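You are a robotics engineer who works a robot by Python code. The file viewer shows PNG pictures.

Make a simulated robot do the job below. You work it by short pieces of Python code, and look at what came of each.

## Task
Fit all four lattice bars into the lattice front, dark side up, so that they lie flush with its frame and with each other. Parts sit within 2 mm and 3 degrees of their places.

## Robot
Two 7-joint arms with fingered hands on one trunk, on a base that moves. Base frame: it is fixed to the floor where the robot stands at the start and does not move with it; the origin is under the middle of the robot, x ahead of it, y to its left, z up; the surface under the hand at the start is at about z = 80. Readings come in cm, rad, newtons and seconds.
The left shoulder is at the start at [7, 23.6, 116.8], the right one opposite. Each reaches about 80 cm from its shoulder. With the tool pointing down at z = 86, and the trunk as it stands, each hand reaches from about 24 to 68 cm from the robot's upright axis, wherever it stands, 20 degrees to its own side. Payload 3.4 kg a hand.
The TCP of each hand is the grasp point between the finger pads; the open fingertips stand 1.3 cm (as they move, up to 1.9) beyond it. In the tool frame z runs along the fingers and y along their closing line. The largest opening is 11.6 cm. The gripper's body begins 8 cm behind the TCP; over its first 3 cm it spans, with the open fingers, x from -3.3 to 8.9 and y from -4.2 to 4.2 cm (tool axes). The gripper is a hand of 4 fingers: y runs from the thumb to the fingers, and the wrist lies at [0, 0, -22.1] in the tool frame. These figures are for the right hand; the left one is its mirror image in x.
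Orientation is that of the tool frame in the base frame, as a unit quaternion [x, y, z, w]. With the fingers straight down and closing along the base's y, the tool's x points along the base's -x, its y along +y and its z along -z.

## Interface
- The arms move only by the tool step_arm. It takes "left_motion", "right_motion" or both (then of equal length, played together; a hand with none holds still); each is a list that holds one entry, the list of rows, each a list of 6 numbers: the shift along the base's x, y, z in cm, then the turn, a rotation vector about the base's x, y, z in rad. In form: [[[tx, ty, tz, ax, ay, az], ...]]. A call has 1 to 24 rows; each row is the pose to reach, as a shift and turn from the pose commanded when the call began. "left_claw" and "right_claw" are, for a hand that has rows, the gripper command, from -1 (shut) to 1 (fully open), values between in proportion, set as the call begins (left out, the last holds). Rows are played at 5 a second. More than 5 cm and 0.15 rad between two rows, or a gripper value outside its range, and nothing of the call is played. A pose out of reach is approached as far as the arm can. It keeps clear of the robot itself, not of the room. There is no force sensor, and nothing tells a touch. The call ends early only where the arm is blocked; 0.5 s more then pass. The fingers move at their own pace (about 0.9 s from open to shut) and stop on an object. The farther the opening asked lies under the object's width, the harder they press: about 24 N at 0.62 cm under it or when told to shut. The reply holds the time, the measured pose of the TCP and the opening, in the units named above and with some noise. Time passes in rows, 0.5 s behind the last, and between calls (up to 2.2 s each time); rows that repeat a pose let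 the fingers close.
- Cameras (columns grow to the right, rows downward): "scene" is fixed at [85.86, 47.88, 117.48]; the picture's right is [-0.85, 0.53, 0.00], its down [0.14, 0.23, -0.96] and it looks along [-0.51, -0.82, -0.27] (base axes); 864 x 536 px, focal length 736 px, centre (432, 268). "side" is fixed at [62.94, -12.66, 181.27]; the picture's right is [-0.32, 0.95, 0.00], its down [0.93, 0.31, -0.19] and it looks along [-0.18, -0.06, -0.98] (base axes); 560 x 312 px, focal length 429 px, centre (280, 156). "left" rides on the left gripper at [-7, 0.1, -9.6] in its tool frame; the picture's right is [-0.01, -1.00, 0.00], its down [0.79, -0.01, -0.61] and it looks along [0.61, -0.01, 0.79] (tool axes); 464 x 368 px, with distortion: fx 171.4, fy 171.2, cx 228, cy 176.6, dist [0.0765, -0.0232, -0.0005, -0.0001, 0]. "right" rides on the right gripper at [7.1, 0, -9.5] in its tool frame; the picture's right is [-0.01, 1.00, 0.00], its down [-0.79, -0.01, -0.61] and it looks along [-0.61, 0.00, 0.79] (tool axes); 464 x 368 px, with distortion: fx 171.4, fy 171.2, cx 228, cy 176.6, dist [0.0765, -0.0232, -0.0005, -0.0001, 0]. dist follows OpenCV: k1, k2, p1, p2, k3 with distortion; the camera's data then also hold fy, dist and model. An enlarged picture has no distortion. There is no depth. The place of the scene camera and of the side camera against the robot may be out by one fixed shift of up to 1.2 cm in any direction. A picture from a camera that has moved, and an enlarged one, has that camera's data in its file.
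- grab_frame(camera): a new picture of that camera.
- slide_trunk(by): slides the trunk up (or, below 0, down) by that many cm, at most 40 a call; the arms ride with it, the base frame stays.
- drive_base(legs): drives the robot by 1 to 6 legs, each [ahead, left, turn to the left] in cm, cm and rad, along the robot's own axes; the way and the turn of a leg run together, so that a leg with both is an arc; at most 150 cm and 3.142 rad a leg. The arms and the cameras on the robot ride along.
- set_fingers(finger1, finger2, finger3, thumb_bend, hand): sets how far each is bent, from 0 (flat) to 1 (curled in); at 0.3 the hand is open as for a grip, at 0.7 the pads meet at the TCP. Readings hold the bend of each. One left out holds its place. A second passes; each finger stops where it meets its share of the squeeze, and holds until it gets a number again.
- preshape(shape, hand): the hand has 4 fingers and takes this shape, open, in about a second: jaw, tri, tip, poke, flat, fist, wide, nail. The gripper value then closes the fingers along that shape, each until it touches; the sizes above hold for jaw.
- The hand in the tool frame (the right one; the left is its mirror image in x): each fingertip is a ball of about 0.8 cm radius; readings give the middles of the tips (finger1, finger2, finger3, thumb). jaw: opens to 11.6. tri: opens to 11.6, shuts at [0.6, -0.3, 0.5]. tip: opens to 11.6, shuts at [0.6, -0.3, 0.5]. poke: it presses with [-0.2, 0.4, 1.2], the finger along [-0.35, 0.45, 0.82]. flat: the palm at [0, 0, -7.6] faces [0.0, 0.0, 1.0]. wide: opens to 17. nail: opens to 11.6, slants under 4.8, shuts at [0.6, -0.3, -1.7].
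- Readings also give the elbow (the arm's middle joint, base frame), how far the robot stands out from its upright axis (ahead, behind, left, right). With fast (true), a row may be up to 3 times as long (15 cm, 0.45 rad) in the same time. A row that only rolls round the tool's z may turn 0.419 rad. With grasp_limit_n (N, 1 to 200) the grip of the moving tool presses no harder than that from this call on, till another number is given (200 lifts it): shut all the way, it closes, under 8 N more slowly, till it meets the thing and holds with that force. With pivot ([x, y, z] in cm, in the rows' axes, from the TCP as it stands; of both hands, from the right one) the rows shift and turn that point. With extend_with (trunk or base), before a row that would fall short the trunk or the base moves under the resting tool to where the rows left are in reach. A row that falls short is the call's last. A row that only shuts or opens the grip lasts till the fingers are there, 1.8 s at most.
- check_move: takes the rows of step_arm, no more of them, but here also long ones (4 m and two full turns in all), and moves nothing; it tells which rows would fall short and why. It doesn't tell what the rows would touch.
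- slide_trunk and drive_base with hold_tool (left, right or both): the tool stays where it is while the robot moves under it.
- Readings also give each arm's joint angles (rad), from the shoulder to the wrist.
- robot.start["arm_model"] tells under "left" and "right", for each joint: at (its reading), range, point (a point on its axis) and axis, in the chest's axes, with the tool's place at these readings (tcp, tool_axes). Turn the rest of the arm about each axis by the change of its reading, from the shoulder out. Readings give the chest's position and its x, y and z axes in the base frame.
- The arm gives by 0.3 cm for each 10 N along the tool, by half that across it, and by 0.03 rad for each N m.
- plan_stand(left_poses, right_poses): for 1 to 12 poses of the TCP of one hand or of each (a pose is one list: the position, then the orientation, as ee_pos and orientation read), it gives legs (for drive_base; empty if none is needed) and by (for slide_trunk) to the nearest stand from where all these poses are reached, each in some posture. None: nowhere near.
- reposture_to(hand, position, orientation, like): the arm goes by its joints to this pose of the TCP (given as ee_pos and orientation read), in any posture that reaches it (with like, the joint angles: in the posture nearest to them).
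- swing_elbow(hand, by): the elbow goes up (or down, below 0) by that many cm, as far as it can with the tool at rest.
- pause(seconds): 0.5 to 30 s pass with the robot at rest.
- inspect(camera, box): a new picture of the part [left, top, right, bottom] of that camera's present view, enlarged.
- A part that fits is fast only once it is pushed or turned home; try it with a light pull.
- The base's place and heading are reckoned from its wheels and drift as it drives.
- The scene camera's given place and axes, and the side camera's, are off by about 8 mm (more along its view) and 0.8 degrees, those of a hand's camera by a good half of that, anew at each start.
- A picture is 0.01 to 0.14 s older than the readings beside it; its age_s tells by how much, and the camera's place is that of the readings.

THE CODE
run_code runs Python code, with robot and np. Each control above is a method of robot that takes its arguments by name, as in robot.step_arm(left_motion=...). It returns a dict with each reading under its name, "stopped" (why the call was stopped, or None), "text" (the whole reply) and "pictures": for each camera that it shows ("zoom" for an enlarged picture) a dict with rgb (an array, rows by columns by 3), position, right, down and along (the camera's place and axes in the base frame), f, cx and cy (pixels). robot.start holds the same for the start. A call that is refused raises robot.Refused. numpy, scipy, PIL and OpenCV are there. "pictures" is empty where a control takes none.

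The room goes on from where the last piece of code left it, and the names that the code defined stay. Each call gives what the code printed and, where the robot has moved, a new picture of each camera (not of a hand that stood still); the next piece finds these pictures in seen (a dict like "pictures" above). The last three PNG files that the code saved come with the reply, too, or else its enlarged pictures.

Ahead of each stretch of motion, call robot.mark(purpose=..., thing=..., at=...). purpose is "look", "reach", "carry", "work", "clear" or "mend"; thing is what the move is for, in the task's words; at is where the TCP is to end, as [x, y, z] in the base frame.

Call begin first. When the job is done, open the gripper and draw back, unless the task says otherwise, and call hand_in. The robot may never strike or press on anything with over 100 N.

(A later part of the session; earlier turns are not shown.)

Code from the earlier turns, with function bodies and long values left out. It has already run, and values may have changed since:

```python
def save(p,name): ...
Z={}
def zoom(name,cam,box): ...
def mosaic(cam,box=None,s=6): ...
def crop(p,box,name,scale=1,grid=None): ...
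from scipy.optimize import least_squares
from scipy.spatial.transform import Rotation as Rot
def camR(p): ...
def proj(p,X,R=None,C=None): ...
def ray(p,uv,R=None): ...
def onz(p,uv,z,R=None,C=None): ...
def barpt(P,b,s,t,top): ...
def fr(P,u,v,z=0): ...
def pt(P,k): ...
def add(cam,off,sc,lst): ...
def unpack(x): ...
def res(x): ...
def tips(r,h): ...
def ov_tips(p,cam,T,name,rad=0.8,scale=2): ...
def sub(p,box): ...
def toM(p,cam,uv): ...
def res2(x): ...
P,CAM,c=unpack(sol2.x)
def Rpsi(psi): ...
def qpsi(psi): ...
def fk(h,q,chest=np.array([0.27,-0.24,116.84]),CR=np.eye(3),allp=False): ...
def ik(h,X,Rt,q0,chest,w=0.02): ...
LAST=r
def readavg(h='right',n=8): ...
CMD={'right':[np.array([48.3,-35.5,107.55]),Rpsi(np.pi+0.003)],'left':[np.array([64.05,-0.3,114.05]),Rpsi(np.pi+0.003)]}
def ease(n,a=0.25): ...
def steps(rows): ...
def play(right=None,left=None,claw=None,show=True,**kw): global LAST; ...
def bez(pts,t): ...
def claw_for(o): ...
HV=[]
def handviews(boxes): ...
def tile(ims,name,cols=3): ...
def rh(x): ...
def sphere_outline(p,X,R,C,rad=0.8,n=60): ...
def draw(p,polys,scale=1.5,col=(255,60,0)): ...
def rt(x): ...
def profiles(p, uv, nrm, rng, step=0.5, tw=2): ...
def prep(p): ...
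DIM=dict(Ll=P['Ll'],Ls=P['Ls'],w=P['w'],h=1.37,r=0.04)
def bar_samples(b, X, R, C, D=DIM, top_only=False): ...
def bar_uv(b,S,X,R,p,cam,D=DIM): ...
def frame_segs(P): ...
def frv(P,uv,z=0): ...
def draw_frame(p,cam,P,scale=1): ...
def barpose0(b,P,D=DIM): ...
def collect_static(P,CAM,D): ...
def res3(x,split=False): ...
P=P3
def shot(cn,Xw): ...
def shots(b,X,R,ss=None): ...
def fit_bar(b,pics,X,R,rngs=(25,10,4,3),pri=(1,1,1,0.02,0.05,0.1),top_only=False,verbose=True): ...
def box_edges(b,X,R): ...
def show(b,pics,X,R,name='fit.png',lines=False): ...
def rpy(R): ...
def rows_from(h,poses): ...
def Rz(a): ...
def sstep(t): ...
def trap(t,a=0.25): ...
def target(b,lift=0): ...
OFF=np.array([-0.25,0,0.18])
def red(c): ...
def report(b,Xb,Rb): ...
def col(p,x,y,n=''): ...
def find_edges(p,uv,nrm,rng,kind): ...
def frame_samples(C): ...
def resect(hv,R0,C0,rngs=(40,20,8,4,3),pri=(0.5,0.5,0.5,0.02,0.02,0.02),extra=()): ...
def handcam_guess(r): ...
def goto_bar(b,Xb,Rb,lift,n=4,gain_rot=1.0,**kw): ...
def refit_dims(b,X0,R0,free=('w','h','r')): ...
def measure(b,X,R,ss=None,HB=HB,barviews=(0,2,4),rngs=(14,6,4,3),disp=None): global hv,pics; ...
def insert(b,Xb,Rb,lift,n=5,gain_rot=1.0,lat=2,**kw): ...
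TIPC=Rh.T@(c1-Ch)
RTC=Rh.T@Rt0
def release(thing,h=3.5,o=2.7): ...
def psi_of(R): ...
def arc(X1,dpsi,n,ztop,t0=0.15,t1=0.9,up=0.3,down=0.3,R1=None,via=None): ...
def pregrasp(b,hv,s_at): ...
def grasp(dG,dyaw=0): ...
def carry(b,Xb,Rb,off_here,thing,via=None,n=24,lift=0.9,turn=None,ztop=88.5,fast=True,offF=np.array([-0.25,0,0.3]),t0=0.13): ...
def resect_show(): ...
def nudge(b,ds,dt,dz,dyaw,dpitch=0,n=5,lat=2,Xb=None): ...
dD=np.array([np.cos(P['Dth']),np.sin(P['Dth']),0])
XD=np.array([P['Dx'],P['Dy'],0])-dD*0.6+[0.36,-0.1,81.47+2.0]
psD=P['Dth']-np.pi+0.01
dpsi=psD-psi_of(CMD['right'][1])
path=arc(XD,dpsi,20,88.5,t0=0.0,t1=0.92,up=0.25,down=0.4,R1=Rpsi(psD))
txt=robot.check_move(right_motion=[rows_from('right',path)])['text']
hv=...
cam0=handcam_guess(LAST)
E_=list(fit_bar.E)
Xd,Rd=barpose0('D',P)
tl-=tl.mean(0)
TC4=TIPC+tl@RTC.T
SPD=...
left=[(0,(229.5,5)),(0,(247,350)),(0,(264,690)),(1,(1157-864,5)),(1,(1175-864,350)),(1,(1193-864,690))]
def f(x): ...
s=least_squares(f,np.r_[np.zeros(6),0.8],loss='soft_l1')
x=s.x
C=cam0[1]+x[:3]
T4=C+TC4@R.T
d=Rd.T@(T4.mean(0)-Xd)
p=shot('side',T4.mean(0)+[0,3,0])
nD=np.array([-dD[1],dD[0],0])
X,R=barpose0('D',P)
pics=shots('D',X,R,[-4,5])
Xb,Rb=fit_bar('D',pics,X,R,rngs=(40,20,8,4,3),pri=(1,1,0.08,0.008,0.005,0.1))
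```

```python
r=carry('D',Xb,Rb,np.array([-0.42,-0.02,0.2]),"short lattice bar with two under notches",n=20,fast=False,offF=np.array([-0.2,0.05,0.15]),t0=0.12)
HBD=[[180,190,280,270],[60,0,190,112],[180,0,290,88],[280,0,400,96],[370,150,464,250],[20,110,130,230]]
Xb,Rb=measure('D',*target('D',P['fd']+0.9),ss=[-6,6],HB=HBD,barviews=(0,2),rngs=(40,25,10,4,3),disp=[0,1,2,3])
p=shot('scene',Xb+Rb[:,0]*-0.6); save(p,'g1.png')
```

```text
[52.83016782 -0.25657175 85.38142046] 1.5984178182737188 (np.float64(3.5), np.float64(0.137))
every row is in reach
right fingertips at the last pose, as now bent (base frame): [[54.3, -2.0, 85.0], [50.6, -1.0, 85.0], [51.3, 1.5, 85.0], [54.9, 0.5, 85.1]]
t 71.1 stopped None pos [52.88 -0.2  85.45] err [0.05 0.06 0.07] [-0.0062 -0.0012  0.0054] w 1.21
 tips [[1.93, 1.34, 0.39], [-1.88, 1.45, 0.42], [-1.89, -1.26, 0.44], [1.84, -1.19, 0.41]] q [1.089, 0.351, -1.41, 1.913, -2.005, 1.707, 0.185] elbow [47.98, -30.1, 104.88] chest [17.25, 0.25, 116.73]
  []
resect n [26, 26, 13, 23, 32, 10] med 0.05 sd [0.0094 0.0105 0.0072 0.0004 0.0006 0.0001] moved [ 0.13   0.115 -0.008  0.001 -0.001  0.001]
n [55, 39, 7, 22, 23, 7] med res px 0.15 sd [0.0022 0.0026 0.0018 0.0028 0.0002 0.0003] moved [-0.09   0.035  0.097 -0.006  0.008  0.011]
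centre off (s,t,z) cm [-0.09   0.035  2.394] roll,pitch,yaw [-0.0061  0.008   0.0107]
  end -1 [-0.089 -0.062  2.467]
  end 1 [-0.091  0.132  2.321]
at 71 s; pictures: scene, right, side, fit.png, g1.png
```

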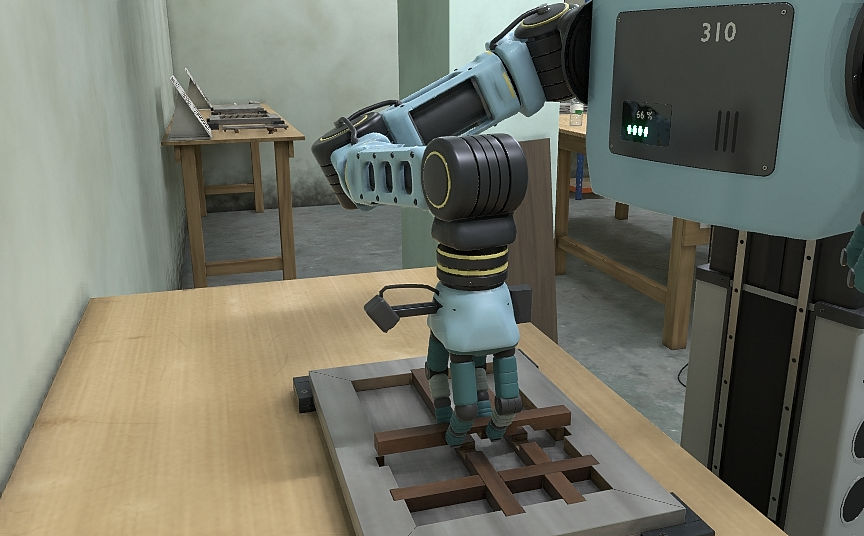

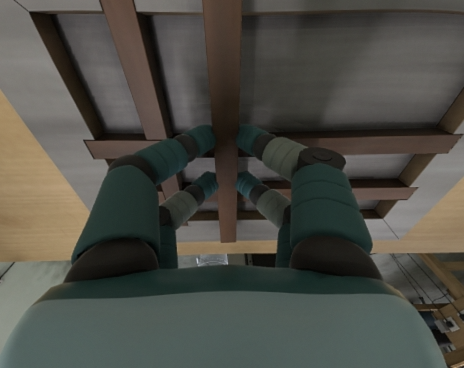

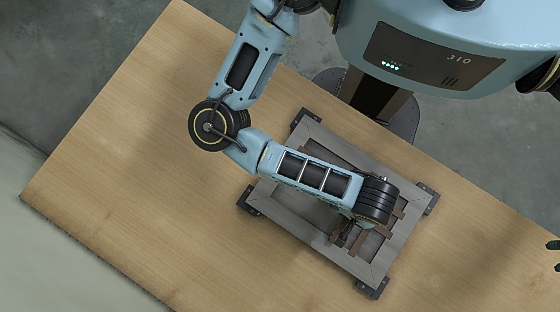

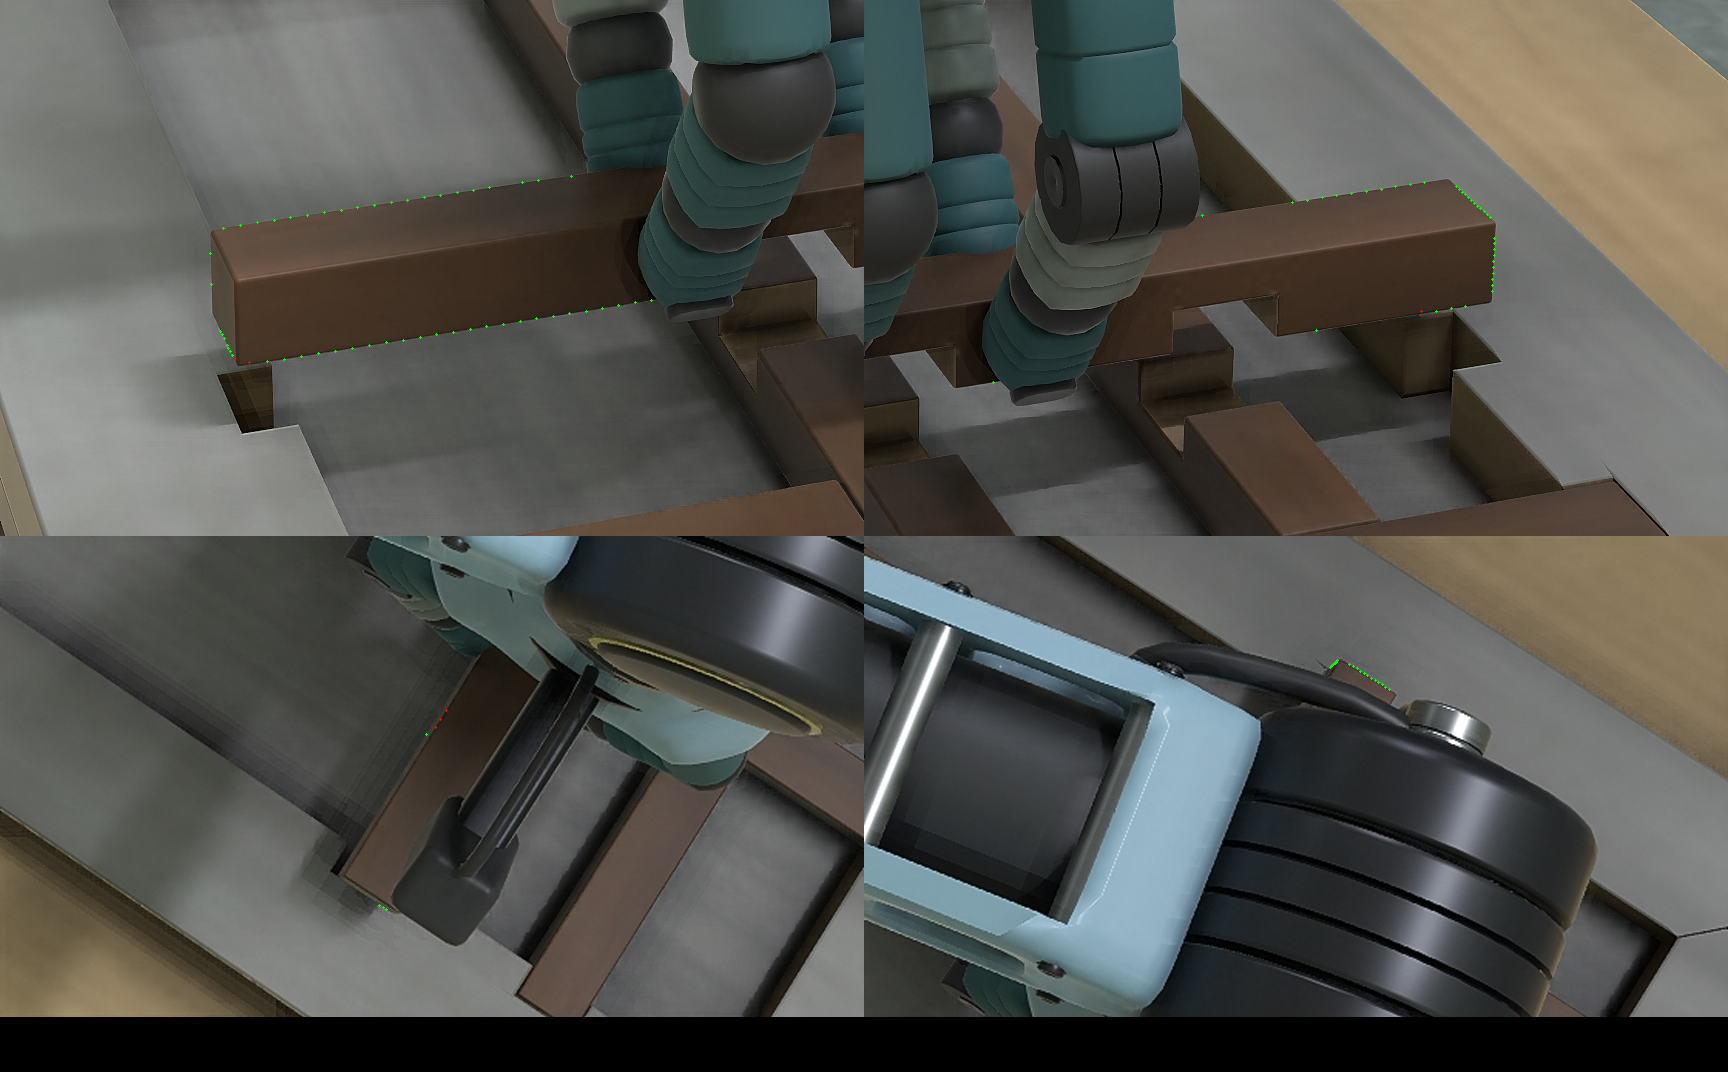

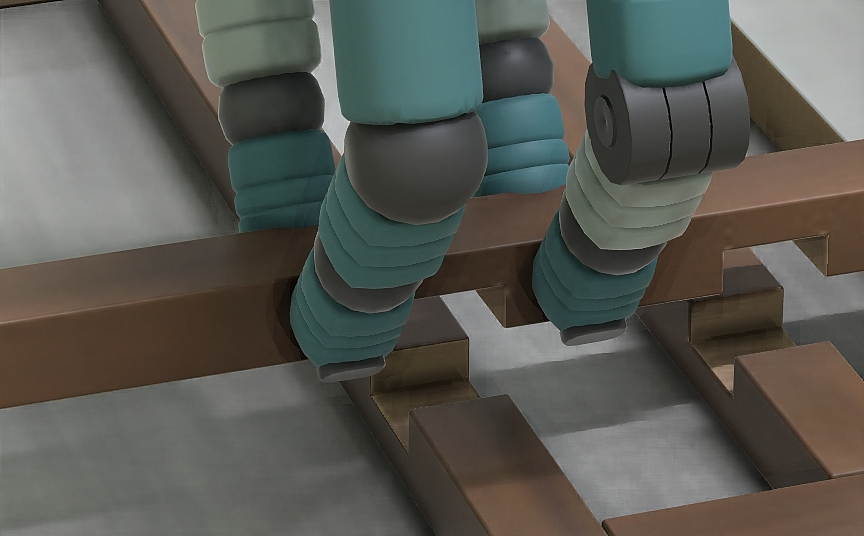

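```python
Tt=np.array([Xb+Rb@np.array([-0.6+a,t,0.3]) for a in(-1.9,1.9) for t in(-1.42,1.42)])
ov_tips(p,'scene',Tt,'o1.png',scale=1.5)
r=nudge('D',0.11,-0.06,-0.83,-0.0135,-0.004,n=4,lat=2,Xb=Xb)
Xb,Rb=measure('D',*target('D',P['fd']+0.15),ss=[-6,6],HB=HBD,barviews=(0,2),rngs=(20,10,4,3),disp=[0,1])
```

```text
o1.png [342.7 317.9] 55.6
o1.png [281.1 227.7] 53.4
o1.png [588.3 279.3] 54.6
o1.png [518.1 192.1] 52.5
t 72.4 stopped None pos [52.74 -0.09 84.51] err [-0.    0.09 -0.04] [-0.0022  0.0024  0.0008] w 1.21
 tips [[1.93, 1.34, 0.39], [-1.88, 1.45, 0.42], [-1.89, -1.26, 0.44], [1.84, -1.19, 0.41]] q [1.073, 0.351, -1.419, 1.899, -2.018, 1.688, 0.194] elbow [47.61, -30.04, 104.44] chest [17.25, 0.25, 116.73]
  []
resect n [26, 20, 12, 9, 35, 9] med 0.06 sd [0.0086 0.0099 0.0069 0.0003 0.0006 0.0002] moved [ 0.201  0.082  0.039  0.    -0.     0.001]
n [44, 36, 2, 22, 17, 2] med res px 0.07 sd [0.0031 0.0051 0.0033 0.003  0.0004 0.0006] moved [ 0.008 -0.032 -0.046 -0.007 -0.002 -0.008]
centre off (s,t,z) cm [ 0.008 -0.032  1.502] roll,pitch,yaw [-0.0073 -0.0016 -0.008 ]
  end -1 [0.009 0.041 1.487]
  end 1 [ 0.008 -0.104  1.516]
at 72 s; pictures: scene, right, side, o1.png, fit.png
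```

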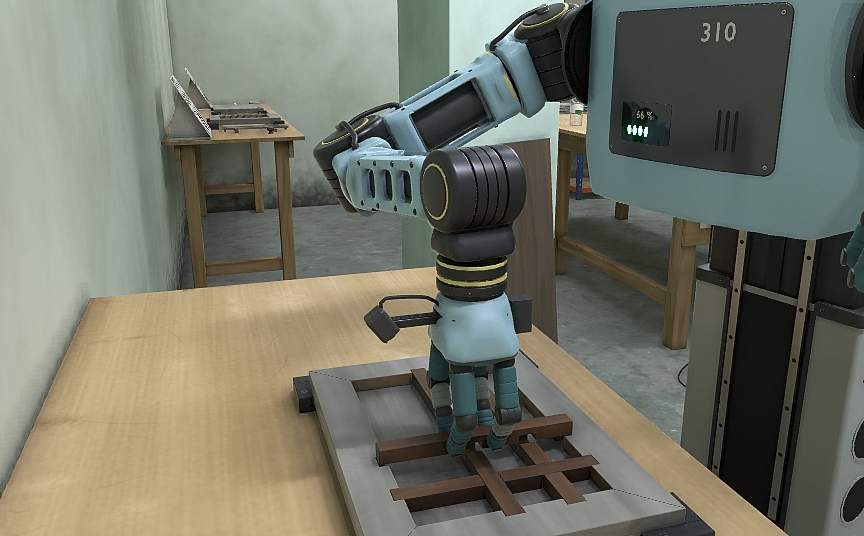

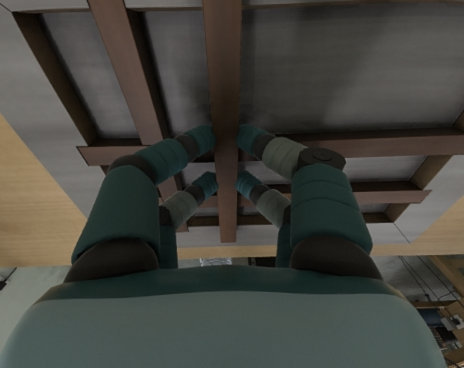

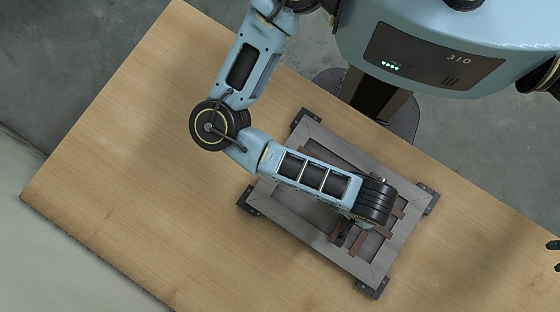

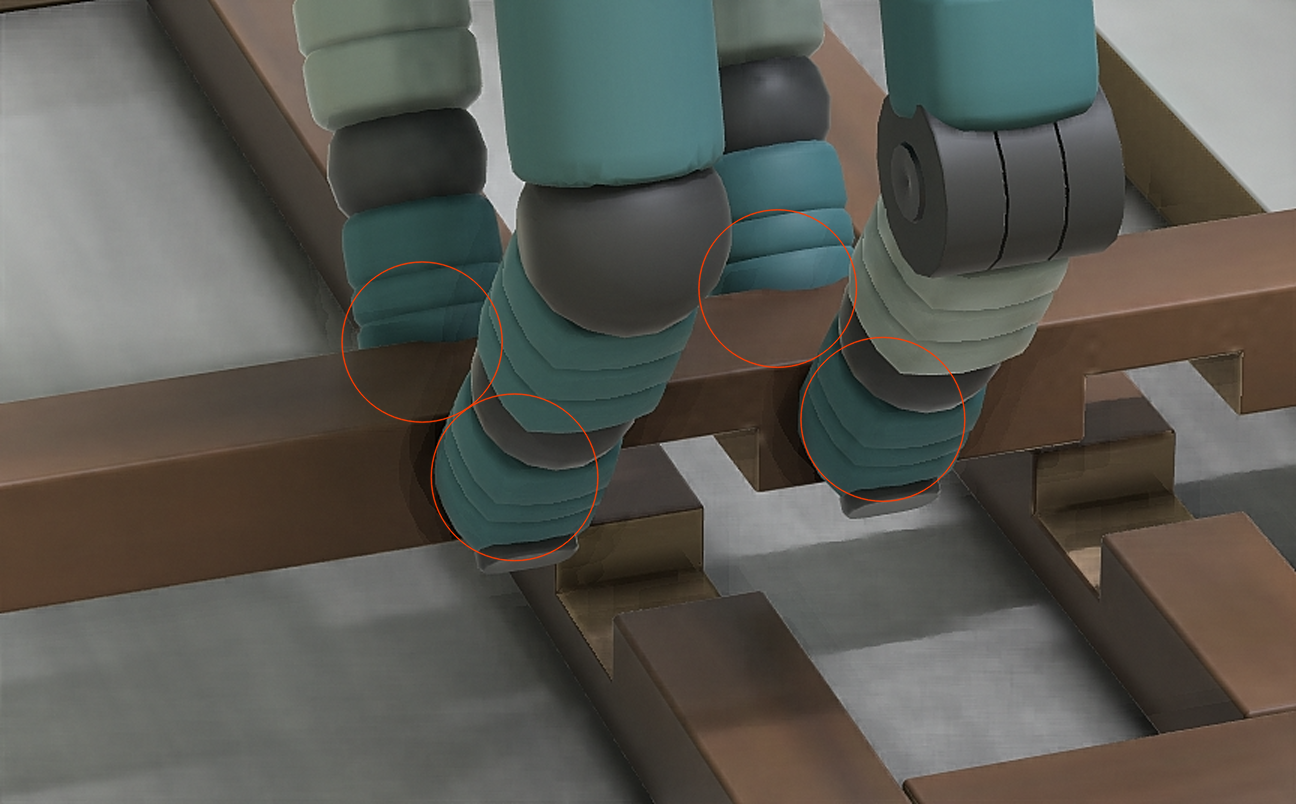

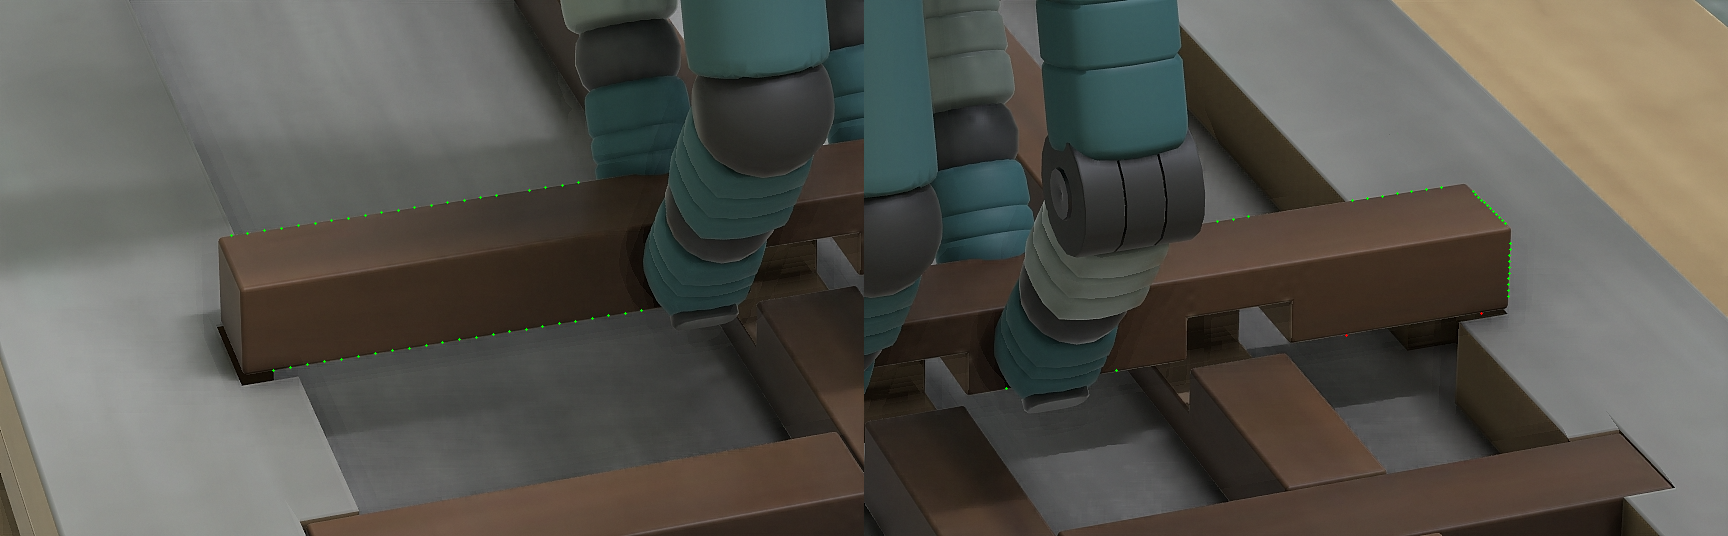

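```python
print(LAST['time'], CMD['right'][0])
Xb,Rb=measure('D',Xb,Rb,ss=[-6,6],HB=HBD,barviews=(0,2),rngs=(8,4,3),disp=[0,1,2,3])
```

```text
72.4 [52.74136193 -0.17641927 84.54970739]
resect n [26, 20, 12, 9, 35, 11] med 0.05 sd [0.0085 0.0098 0.0069 0.0003 0.0006 0.0002] moved [ 0.201  0.082  0.039  0.    -0.     0.001]
n [43, 36, 2, 23, 16] med res px 0.08 sd [0.0031 0.0127 0.0078 0.0029 0.0009 0.0015] moved [ 0.    -0.002  0.001 -0.001  0.     0.   ]
centre off (s,t,z) cm [ 0.009 -0.034  1.503] roll,pitch,yaw [-0.0084 -0.0014 -0.0076]
  end -1 [0.009 0.036 1.49 ]
  end 1 [ 0.009 -0.103  1.516]
at 72 s; pictures: fit.png
```

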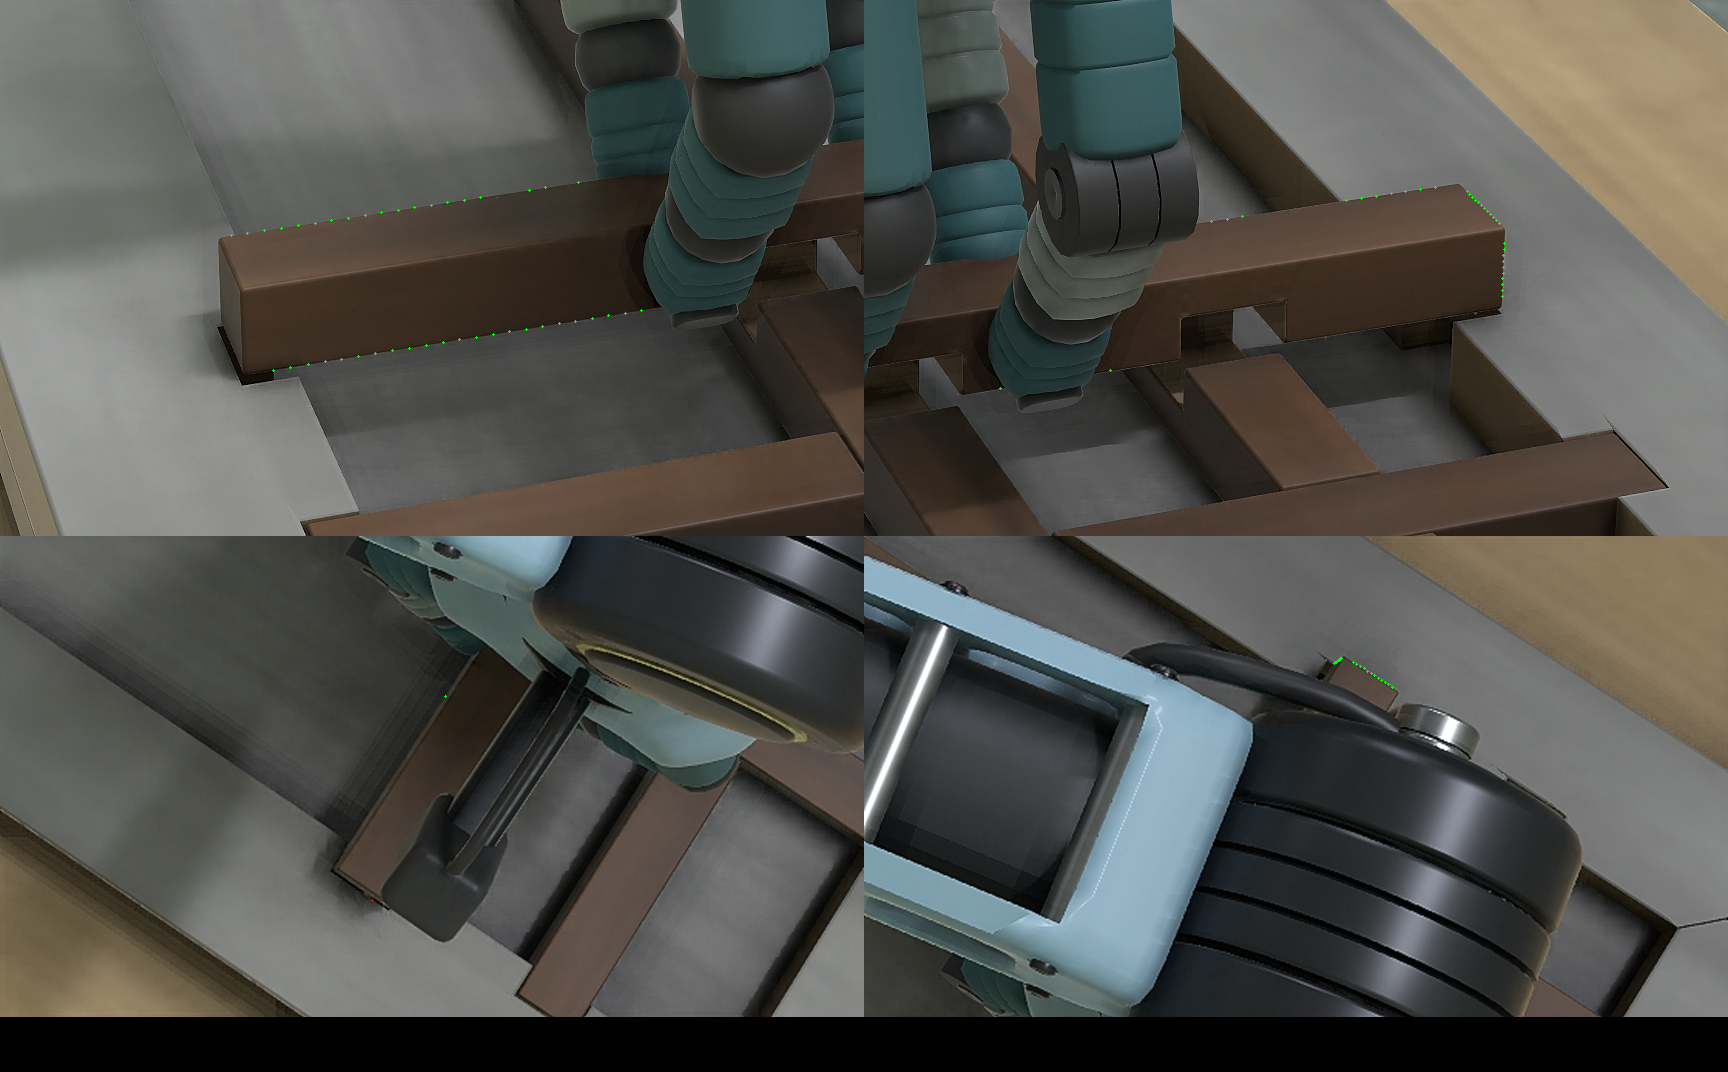

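```python
r=nudge('D',0.0,0.035,-0.5,0.008,0.0,n=6,lat=3,Xb=Xb)
Xb,Rb=measure('D',*target('D',1.0),ss=[-6,6],HB=HBD,barviews=(0,2),rngs=(25,10,4,3),disp=[0,1,2,3])
```

```text
t 74.0 stopped None pos [52.69 -0.14 84.13] err [-0.04  0.07  0.08] [-0.0002  0.0021  0.0047] w 1.22
 tips [[1.93, 1.34, 0.39], [-1.89, 1.33, 0.47], [-1.89, -1.26, 0.44], [1.75, -1.25, 0.43]] q [1.068, 0.356, -1.426, 1.899, -2.025, 1.677, 0.182] elbow [47.58, -30.04, 104.16] chest [17.25, 0.25, 116.73]
  []
resect n [28, 16, 12, 3, 34, 11] med 0.06 sd [0.0088 0.0101 0.0072 0.0003 0.0006 0.0002] moved [ 0.197  0.069  0.031 -0.    -0.001 -0.002]
n [43, 38, 7, 23, 10] med res px 0.12 sd [0.0036 0.0358 0.0226 0.0038 0.0026 0.0042] moved [ 0.051 -0.035  0.173 -0.    -0.02   0.011]
centre off (s,t,z) cm [ 0.051 -0.035  1.173] roll,pitch,yaw [-0.0004 -0.0196  0.011 ]
  end -1 [ 0.054 -0.135  0.995]
  end 1 [0.049 0.065 1.351]
at 74 s; pictures: scene, right, side, fit.png
```

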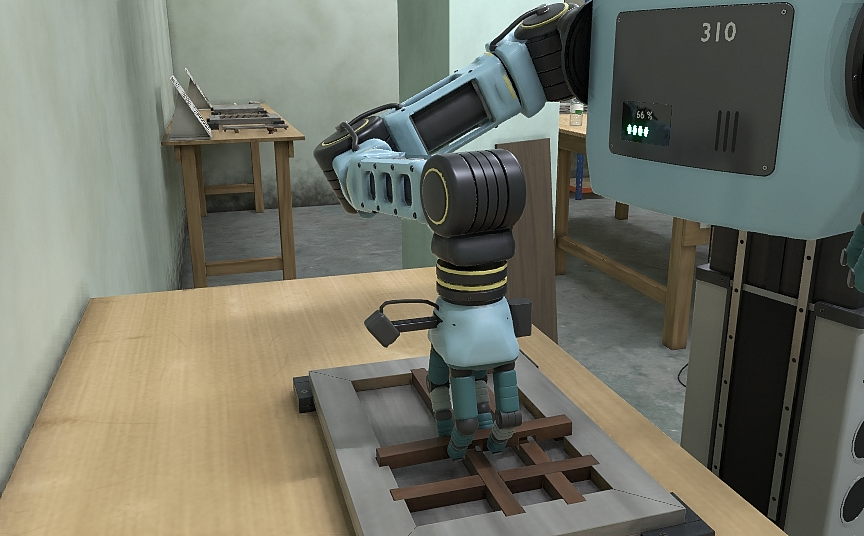

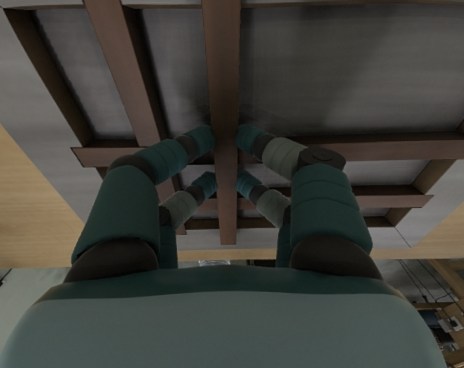

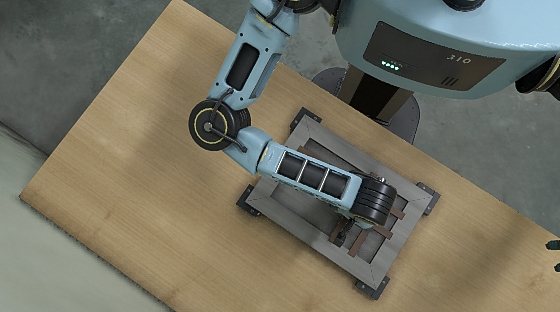

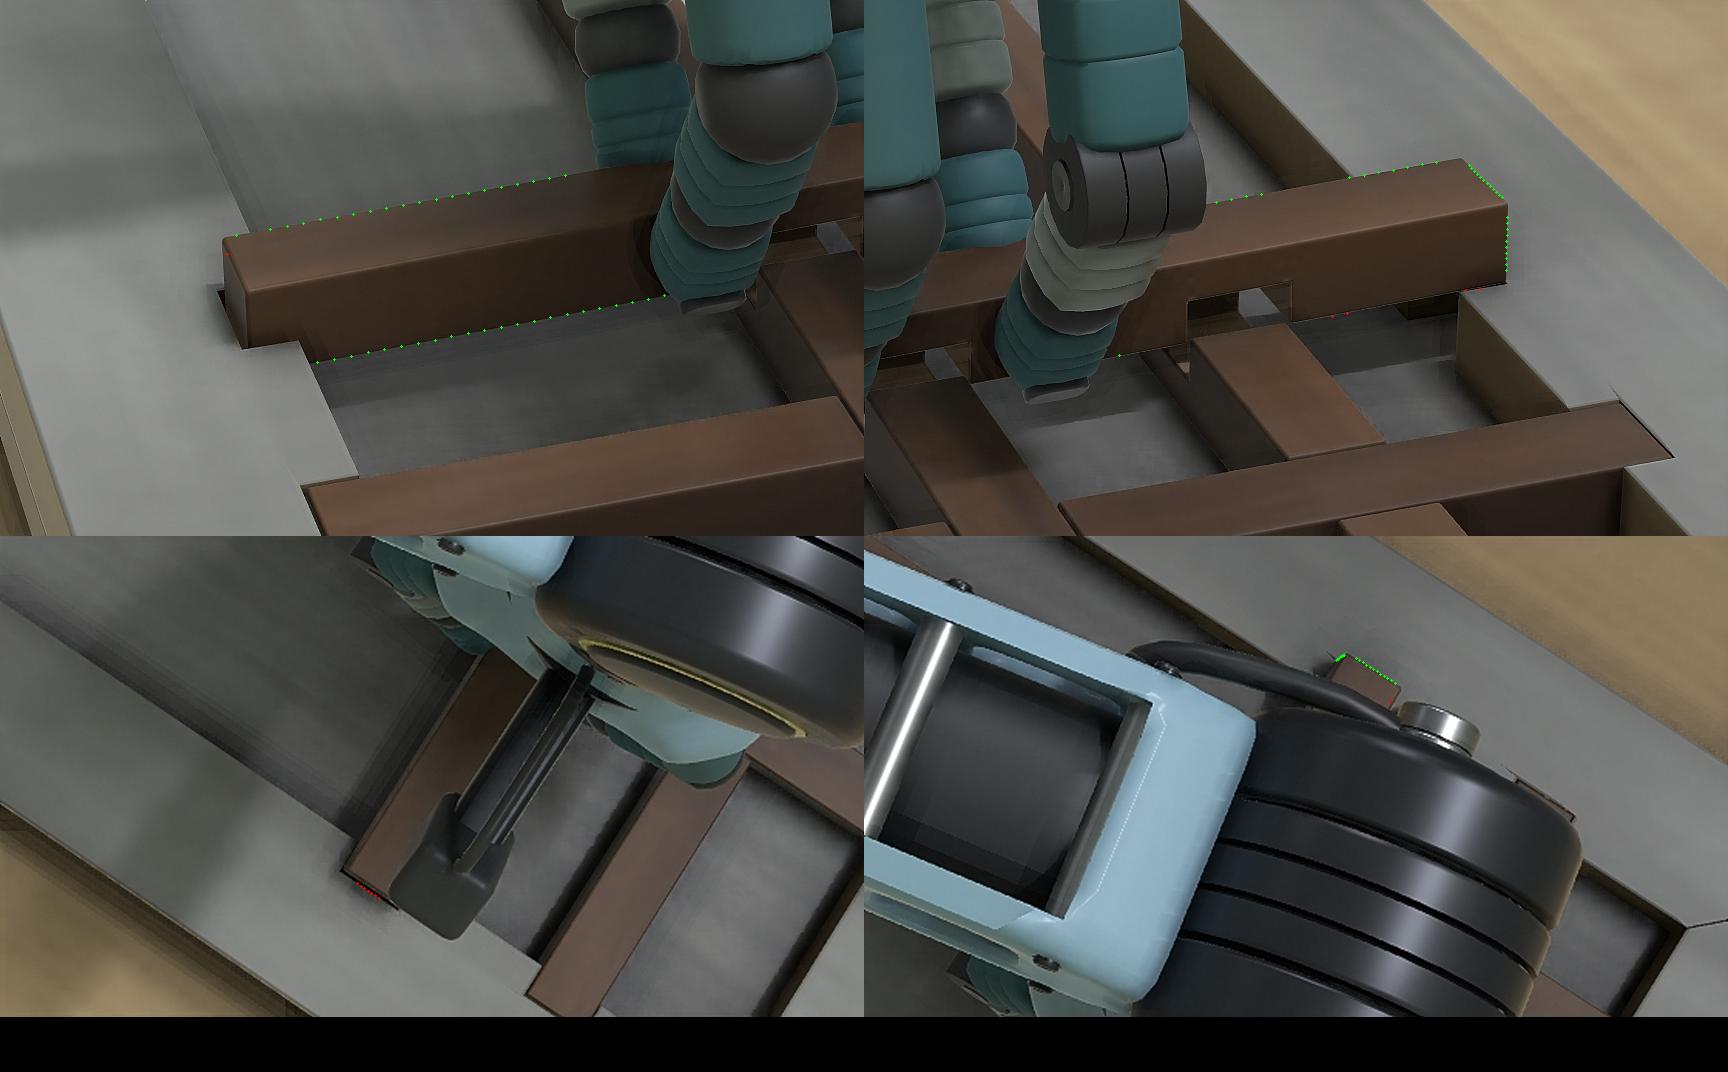

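```python
q=sub(pics[1],[540,130,720,320])
hz=handviews([[190,200,267,262],[185,0,262,62]])
for p in hz: p['cn']='hand'; p['cam']=hv[0]['cam']
def both(p,cam,sc): return [draw(p,[proj(p,e,*cam) for e in box_edges('D',Xb,Rb)],sc,(0,255,0)),draw(p,draw_frame(p,cam,P),sc)]
tile(both(q,CAM['scene'],3.6)+both(hz[0],hz[0]['cam'],1.5)+both(hz[1],hz[1]['cam'],1.5),'o1.png',2)
```

```text
at 74 s; pictures: none, as the robot has not moved
```

View /workdir/runs/start0/o1.png

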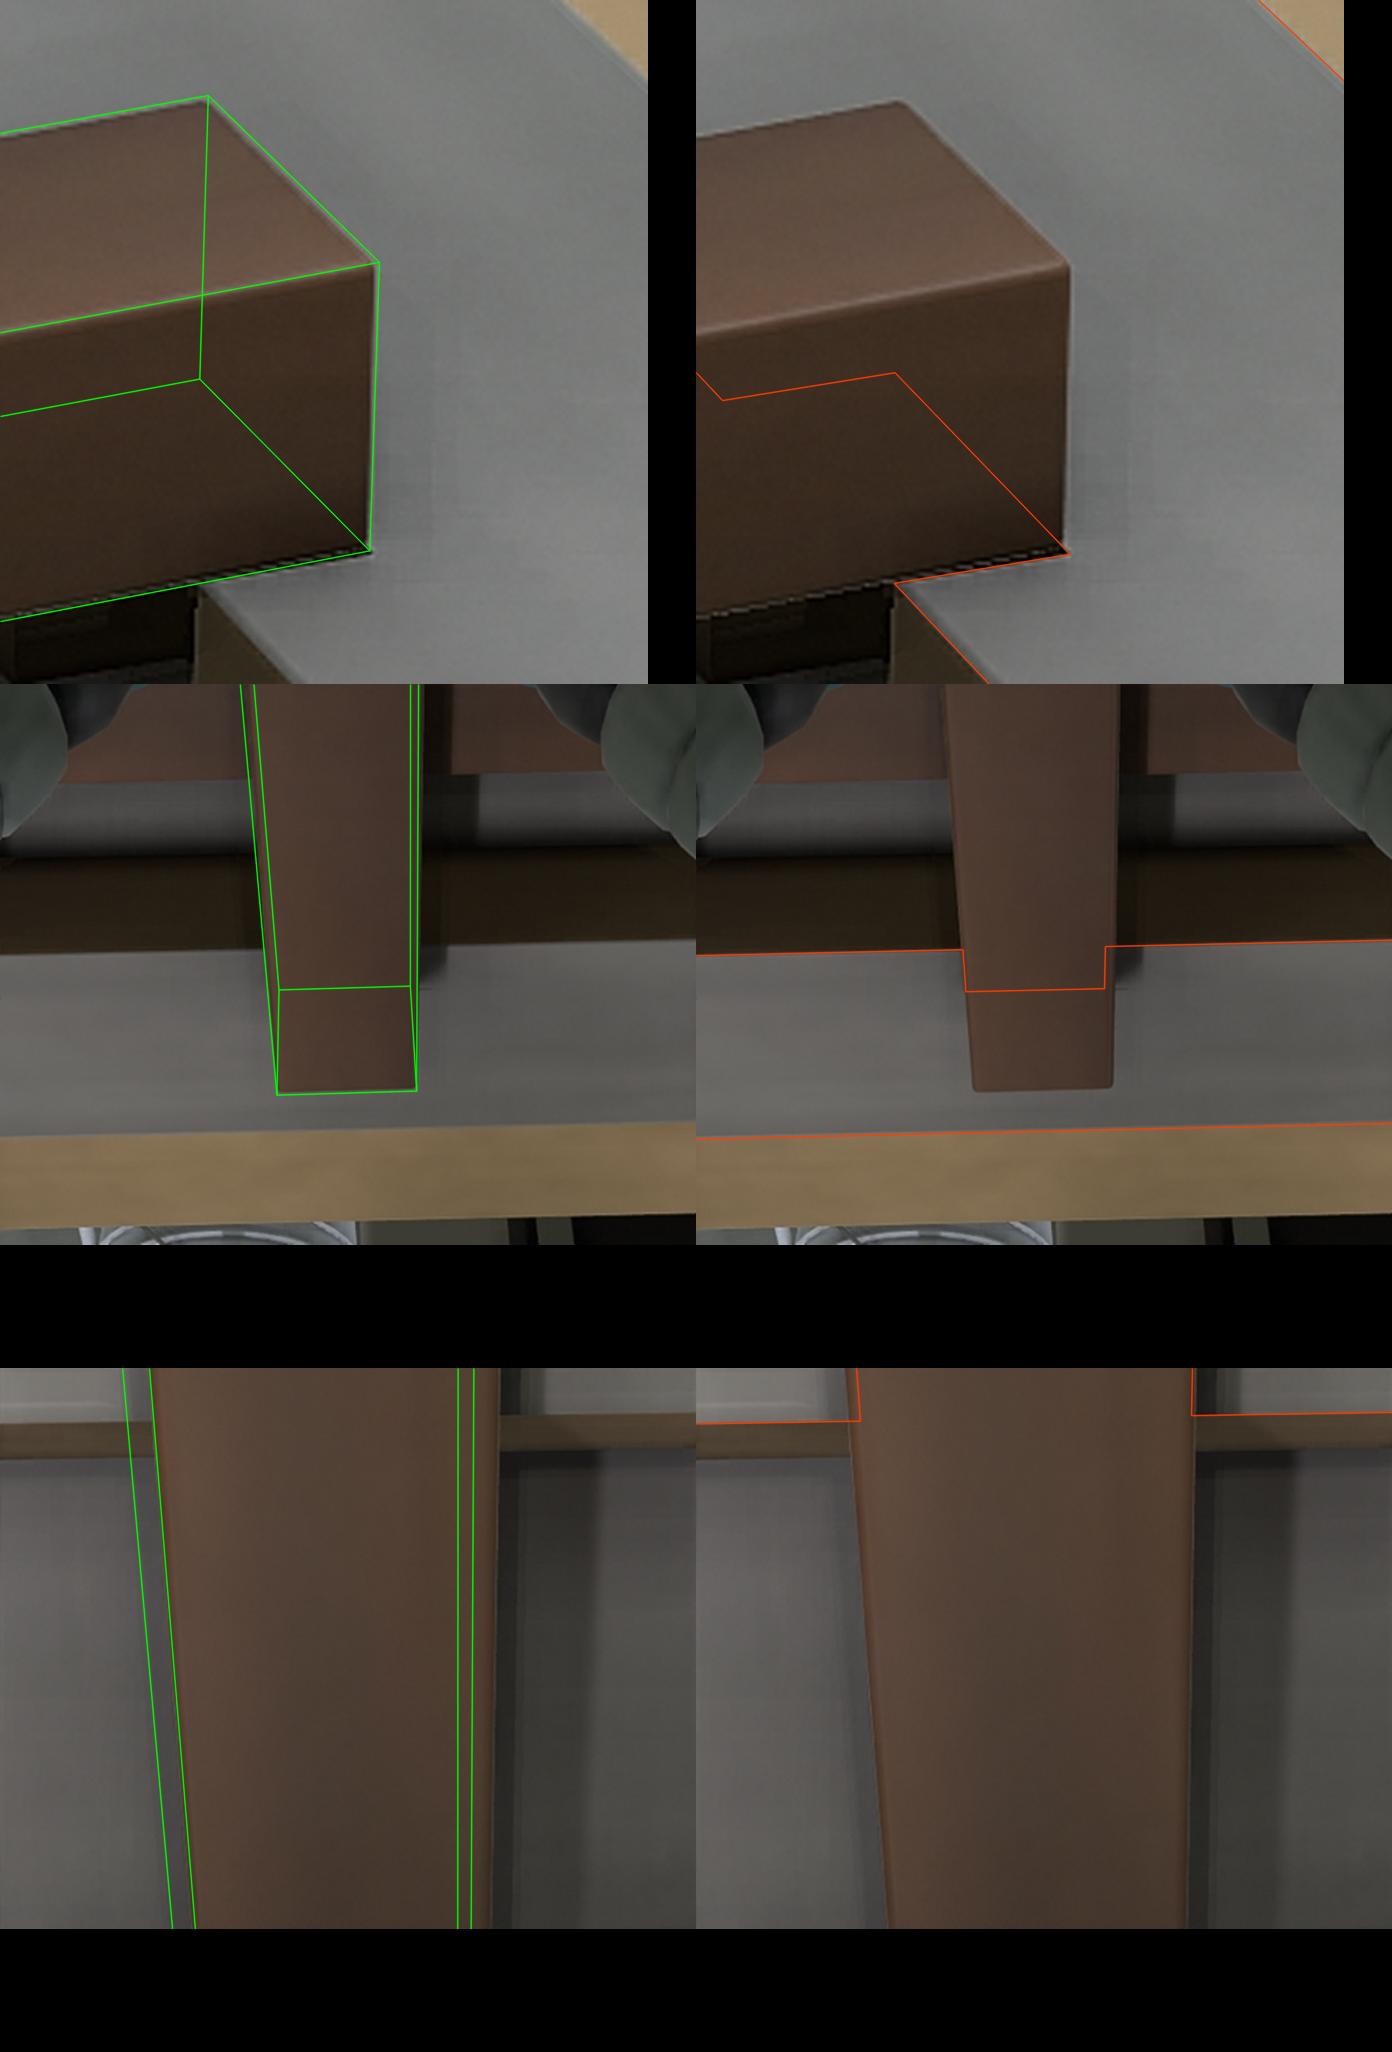

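```python
r=nudge('D',-0.075,-0.06,-0.12,0.0,0.002,n=4,lat=3,Xb=Xb)
Xb,Rb=measure('D',*target('D',0.95),ss=[-6,6],HB=HBD,barviews=(0,2),rngs=(30,12,4,3),disp=[0,1])
```

```text
t 74.8 stopped None pos [52.79 -0.16 84.11] err [-0.03  0.01  0.18] [-0.0025 -0.0017  0.0028] w 1.23
 tips [[1.93, 1.34, 0.39], [-1.89, 1.33, 0.47], [-1.89, -1.26, 0.44], [1.75, -1.25, 0.43]] q [1.068, 0.353, -1.429, 1.897, -2.032, 1.677, 0.185] elbow [47.58, -30.04, 104.16] chest [17.23, 0.21, 116.73]
  []
resect n [29, 17, 12, 19, 35, 12] med 0.06 sd [0.0077 0.0091 0.0065 0.0003 0.0005 0.0002] moved [ 0.17   0.104 -0.033  0.001 -0.001 -0.001]
n [46, 32, 4, 22, 2] med res px 0.14 sd [0.0074 0.0257 0.0159 0.0038 0.0011 0.0018] moved [-0.009 -0.195  0.197 -0.005  0.014  0.022]
centre off (s,t,z) cm [-0.009 -0.195  1.147] roll,pitch,yaw [-0.0054  0.0137  0.0218]
  end -1 [-0.006 -0.392  1.272]
  end 1 [-0.012  0.003  1.022]
at 75 s; pictures: scene, side, fit.png
```

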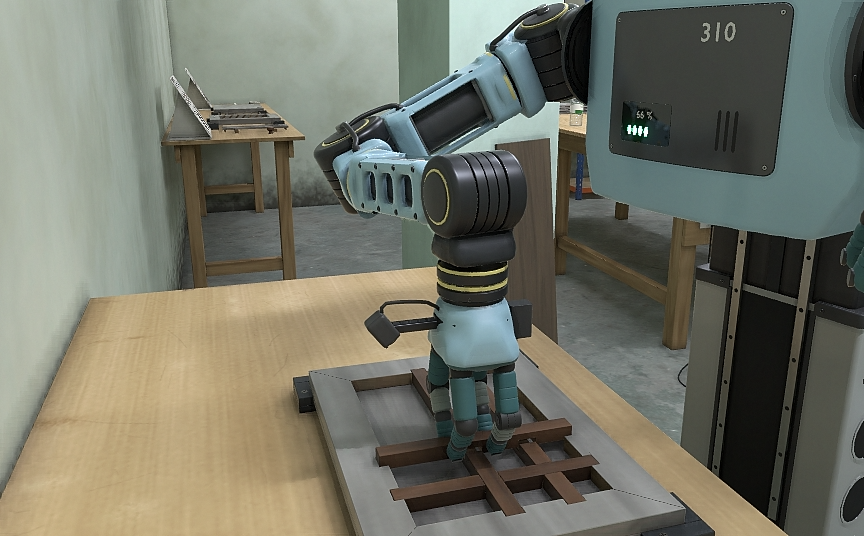

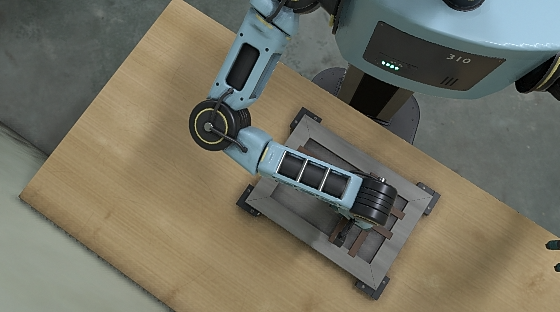

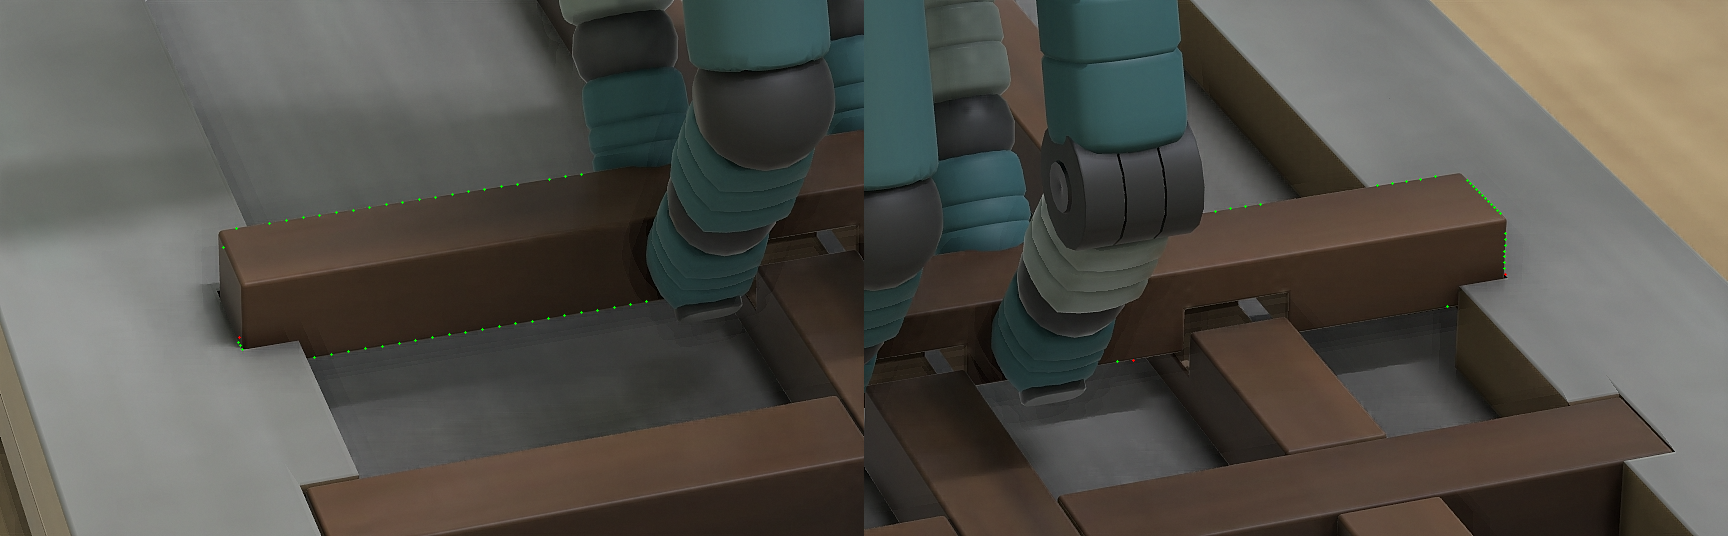

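```python
X,R=target('D',1.02)
Xb,Rb=fit_bar('D',pics,X,R,rngs=(10,4,3),pri=(0.1,0.005,0.3,0.005,0.03,0.0006)); report('D',Xb,Rb)
z=(Xb-target('D')[0])[2]
assert 0.9<z<1.15
r=nudge('D',0.0,0.0,-(z+0.08),0.0,0.0,n=5,lat=1,Xb=Xb)
X,R=target('D',0.0); pics=shots('D',X,R,[-6,6])
Xb,Rb=fit_bar('D',pics,X,R,rngs=(20,8,4,3),pri=(0.1,0.005,0.3,0.005,0.03,0.0006)); report('D',Xb,Rb); show('D',pics[:2],Xb,Rb)
```

```text
n [42, 35, 12, 22] med res px 0.11 sd [0.0038 0.0051 0.0035 0.0036 0.0006 0.001 ] moved [-0.008  0.001  0.006  0.008 -0.001 -0.002]
centre off (s,t,z) cm [-8.000e-03  1.000e-03  1.026e+00] roll,pitch,yaw [ 0.0076 -0.0007 -0.0022]
  end -1 [-0.008  0.021  1.02 ]
  end 1 [-0.008 -0.019  1.032]
t 76.0 stopped None pos [52.68  0.   83.06] err [-0.14  0.17  0.24] [-0.0028 -0.0036  0.0028] w 1.23
 tips [[1.93, 1.34, 0.39], [-1.89, 1.33, 0.47], [-1.89, -1.26, 0.44], [1.75, -1.25, 0.43]] q [1.056, 0.354, -1.447, 1.885, -2.051, 1.655, 0.18] elbow [47.32, -30.28, 104.04] chest [17.24, 0.2, 116.74]
  []
n [40, 26, 13, 22] med res px 0.15 sd [0.0055 0.0076 0.0048 0.0033 0.0006 0.0009] moved [ 0.065 -0.044  0.043  0.001  0.003  0.002]
centre off (s,t,z) cm [ 0.065 -0.044  0.043] roll,pitch,yaw [0.0013 0.003  0.0019]
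  end -1 [ 0.066 -0.061  0.071]
  end 1 [ 0.065 -0.027  0.016]
at 76 s; pictures: scene, right, side, fit.png
```

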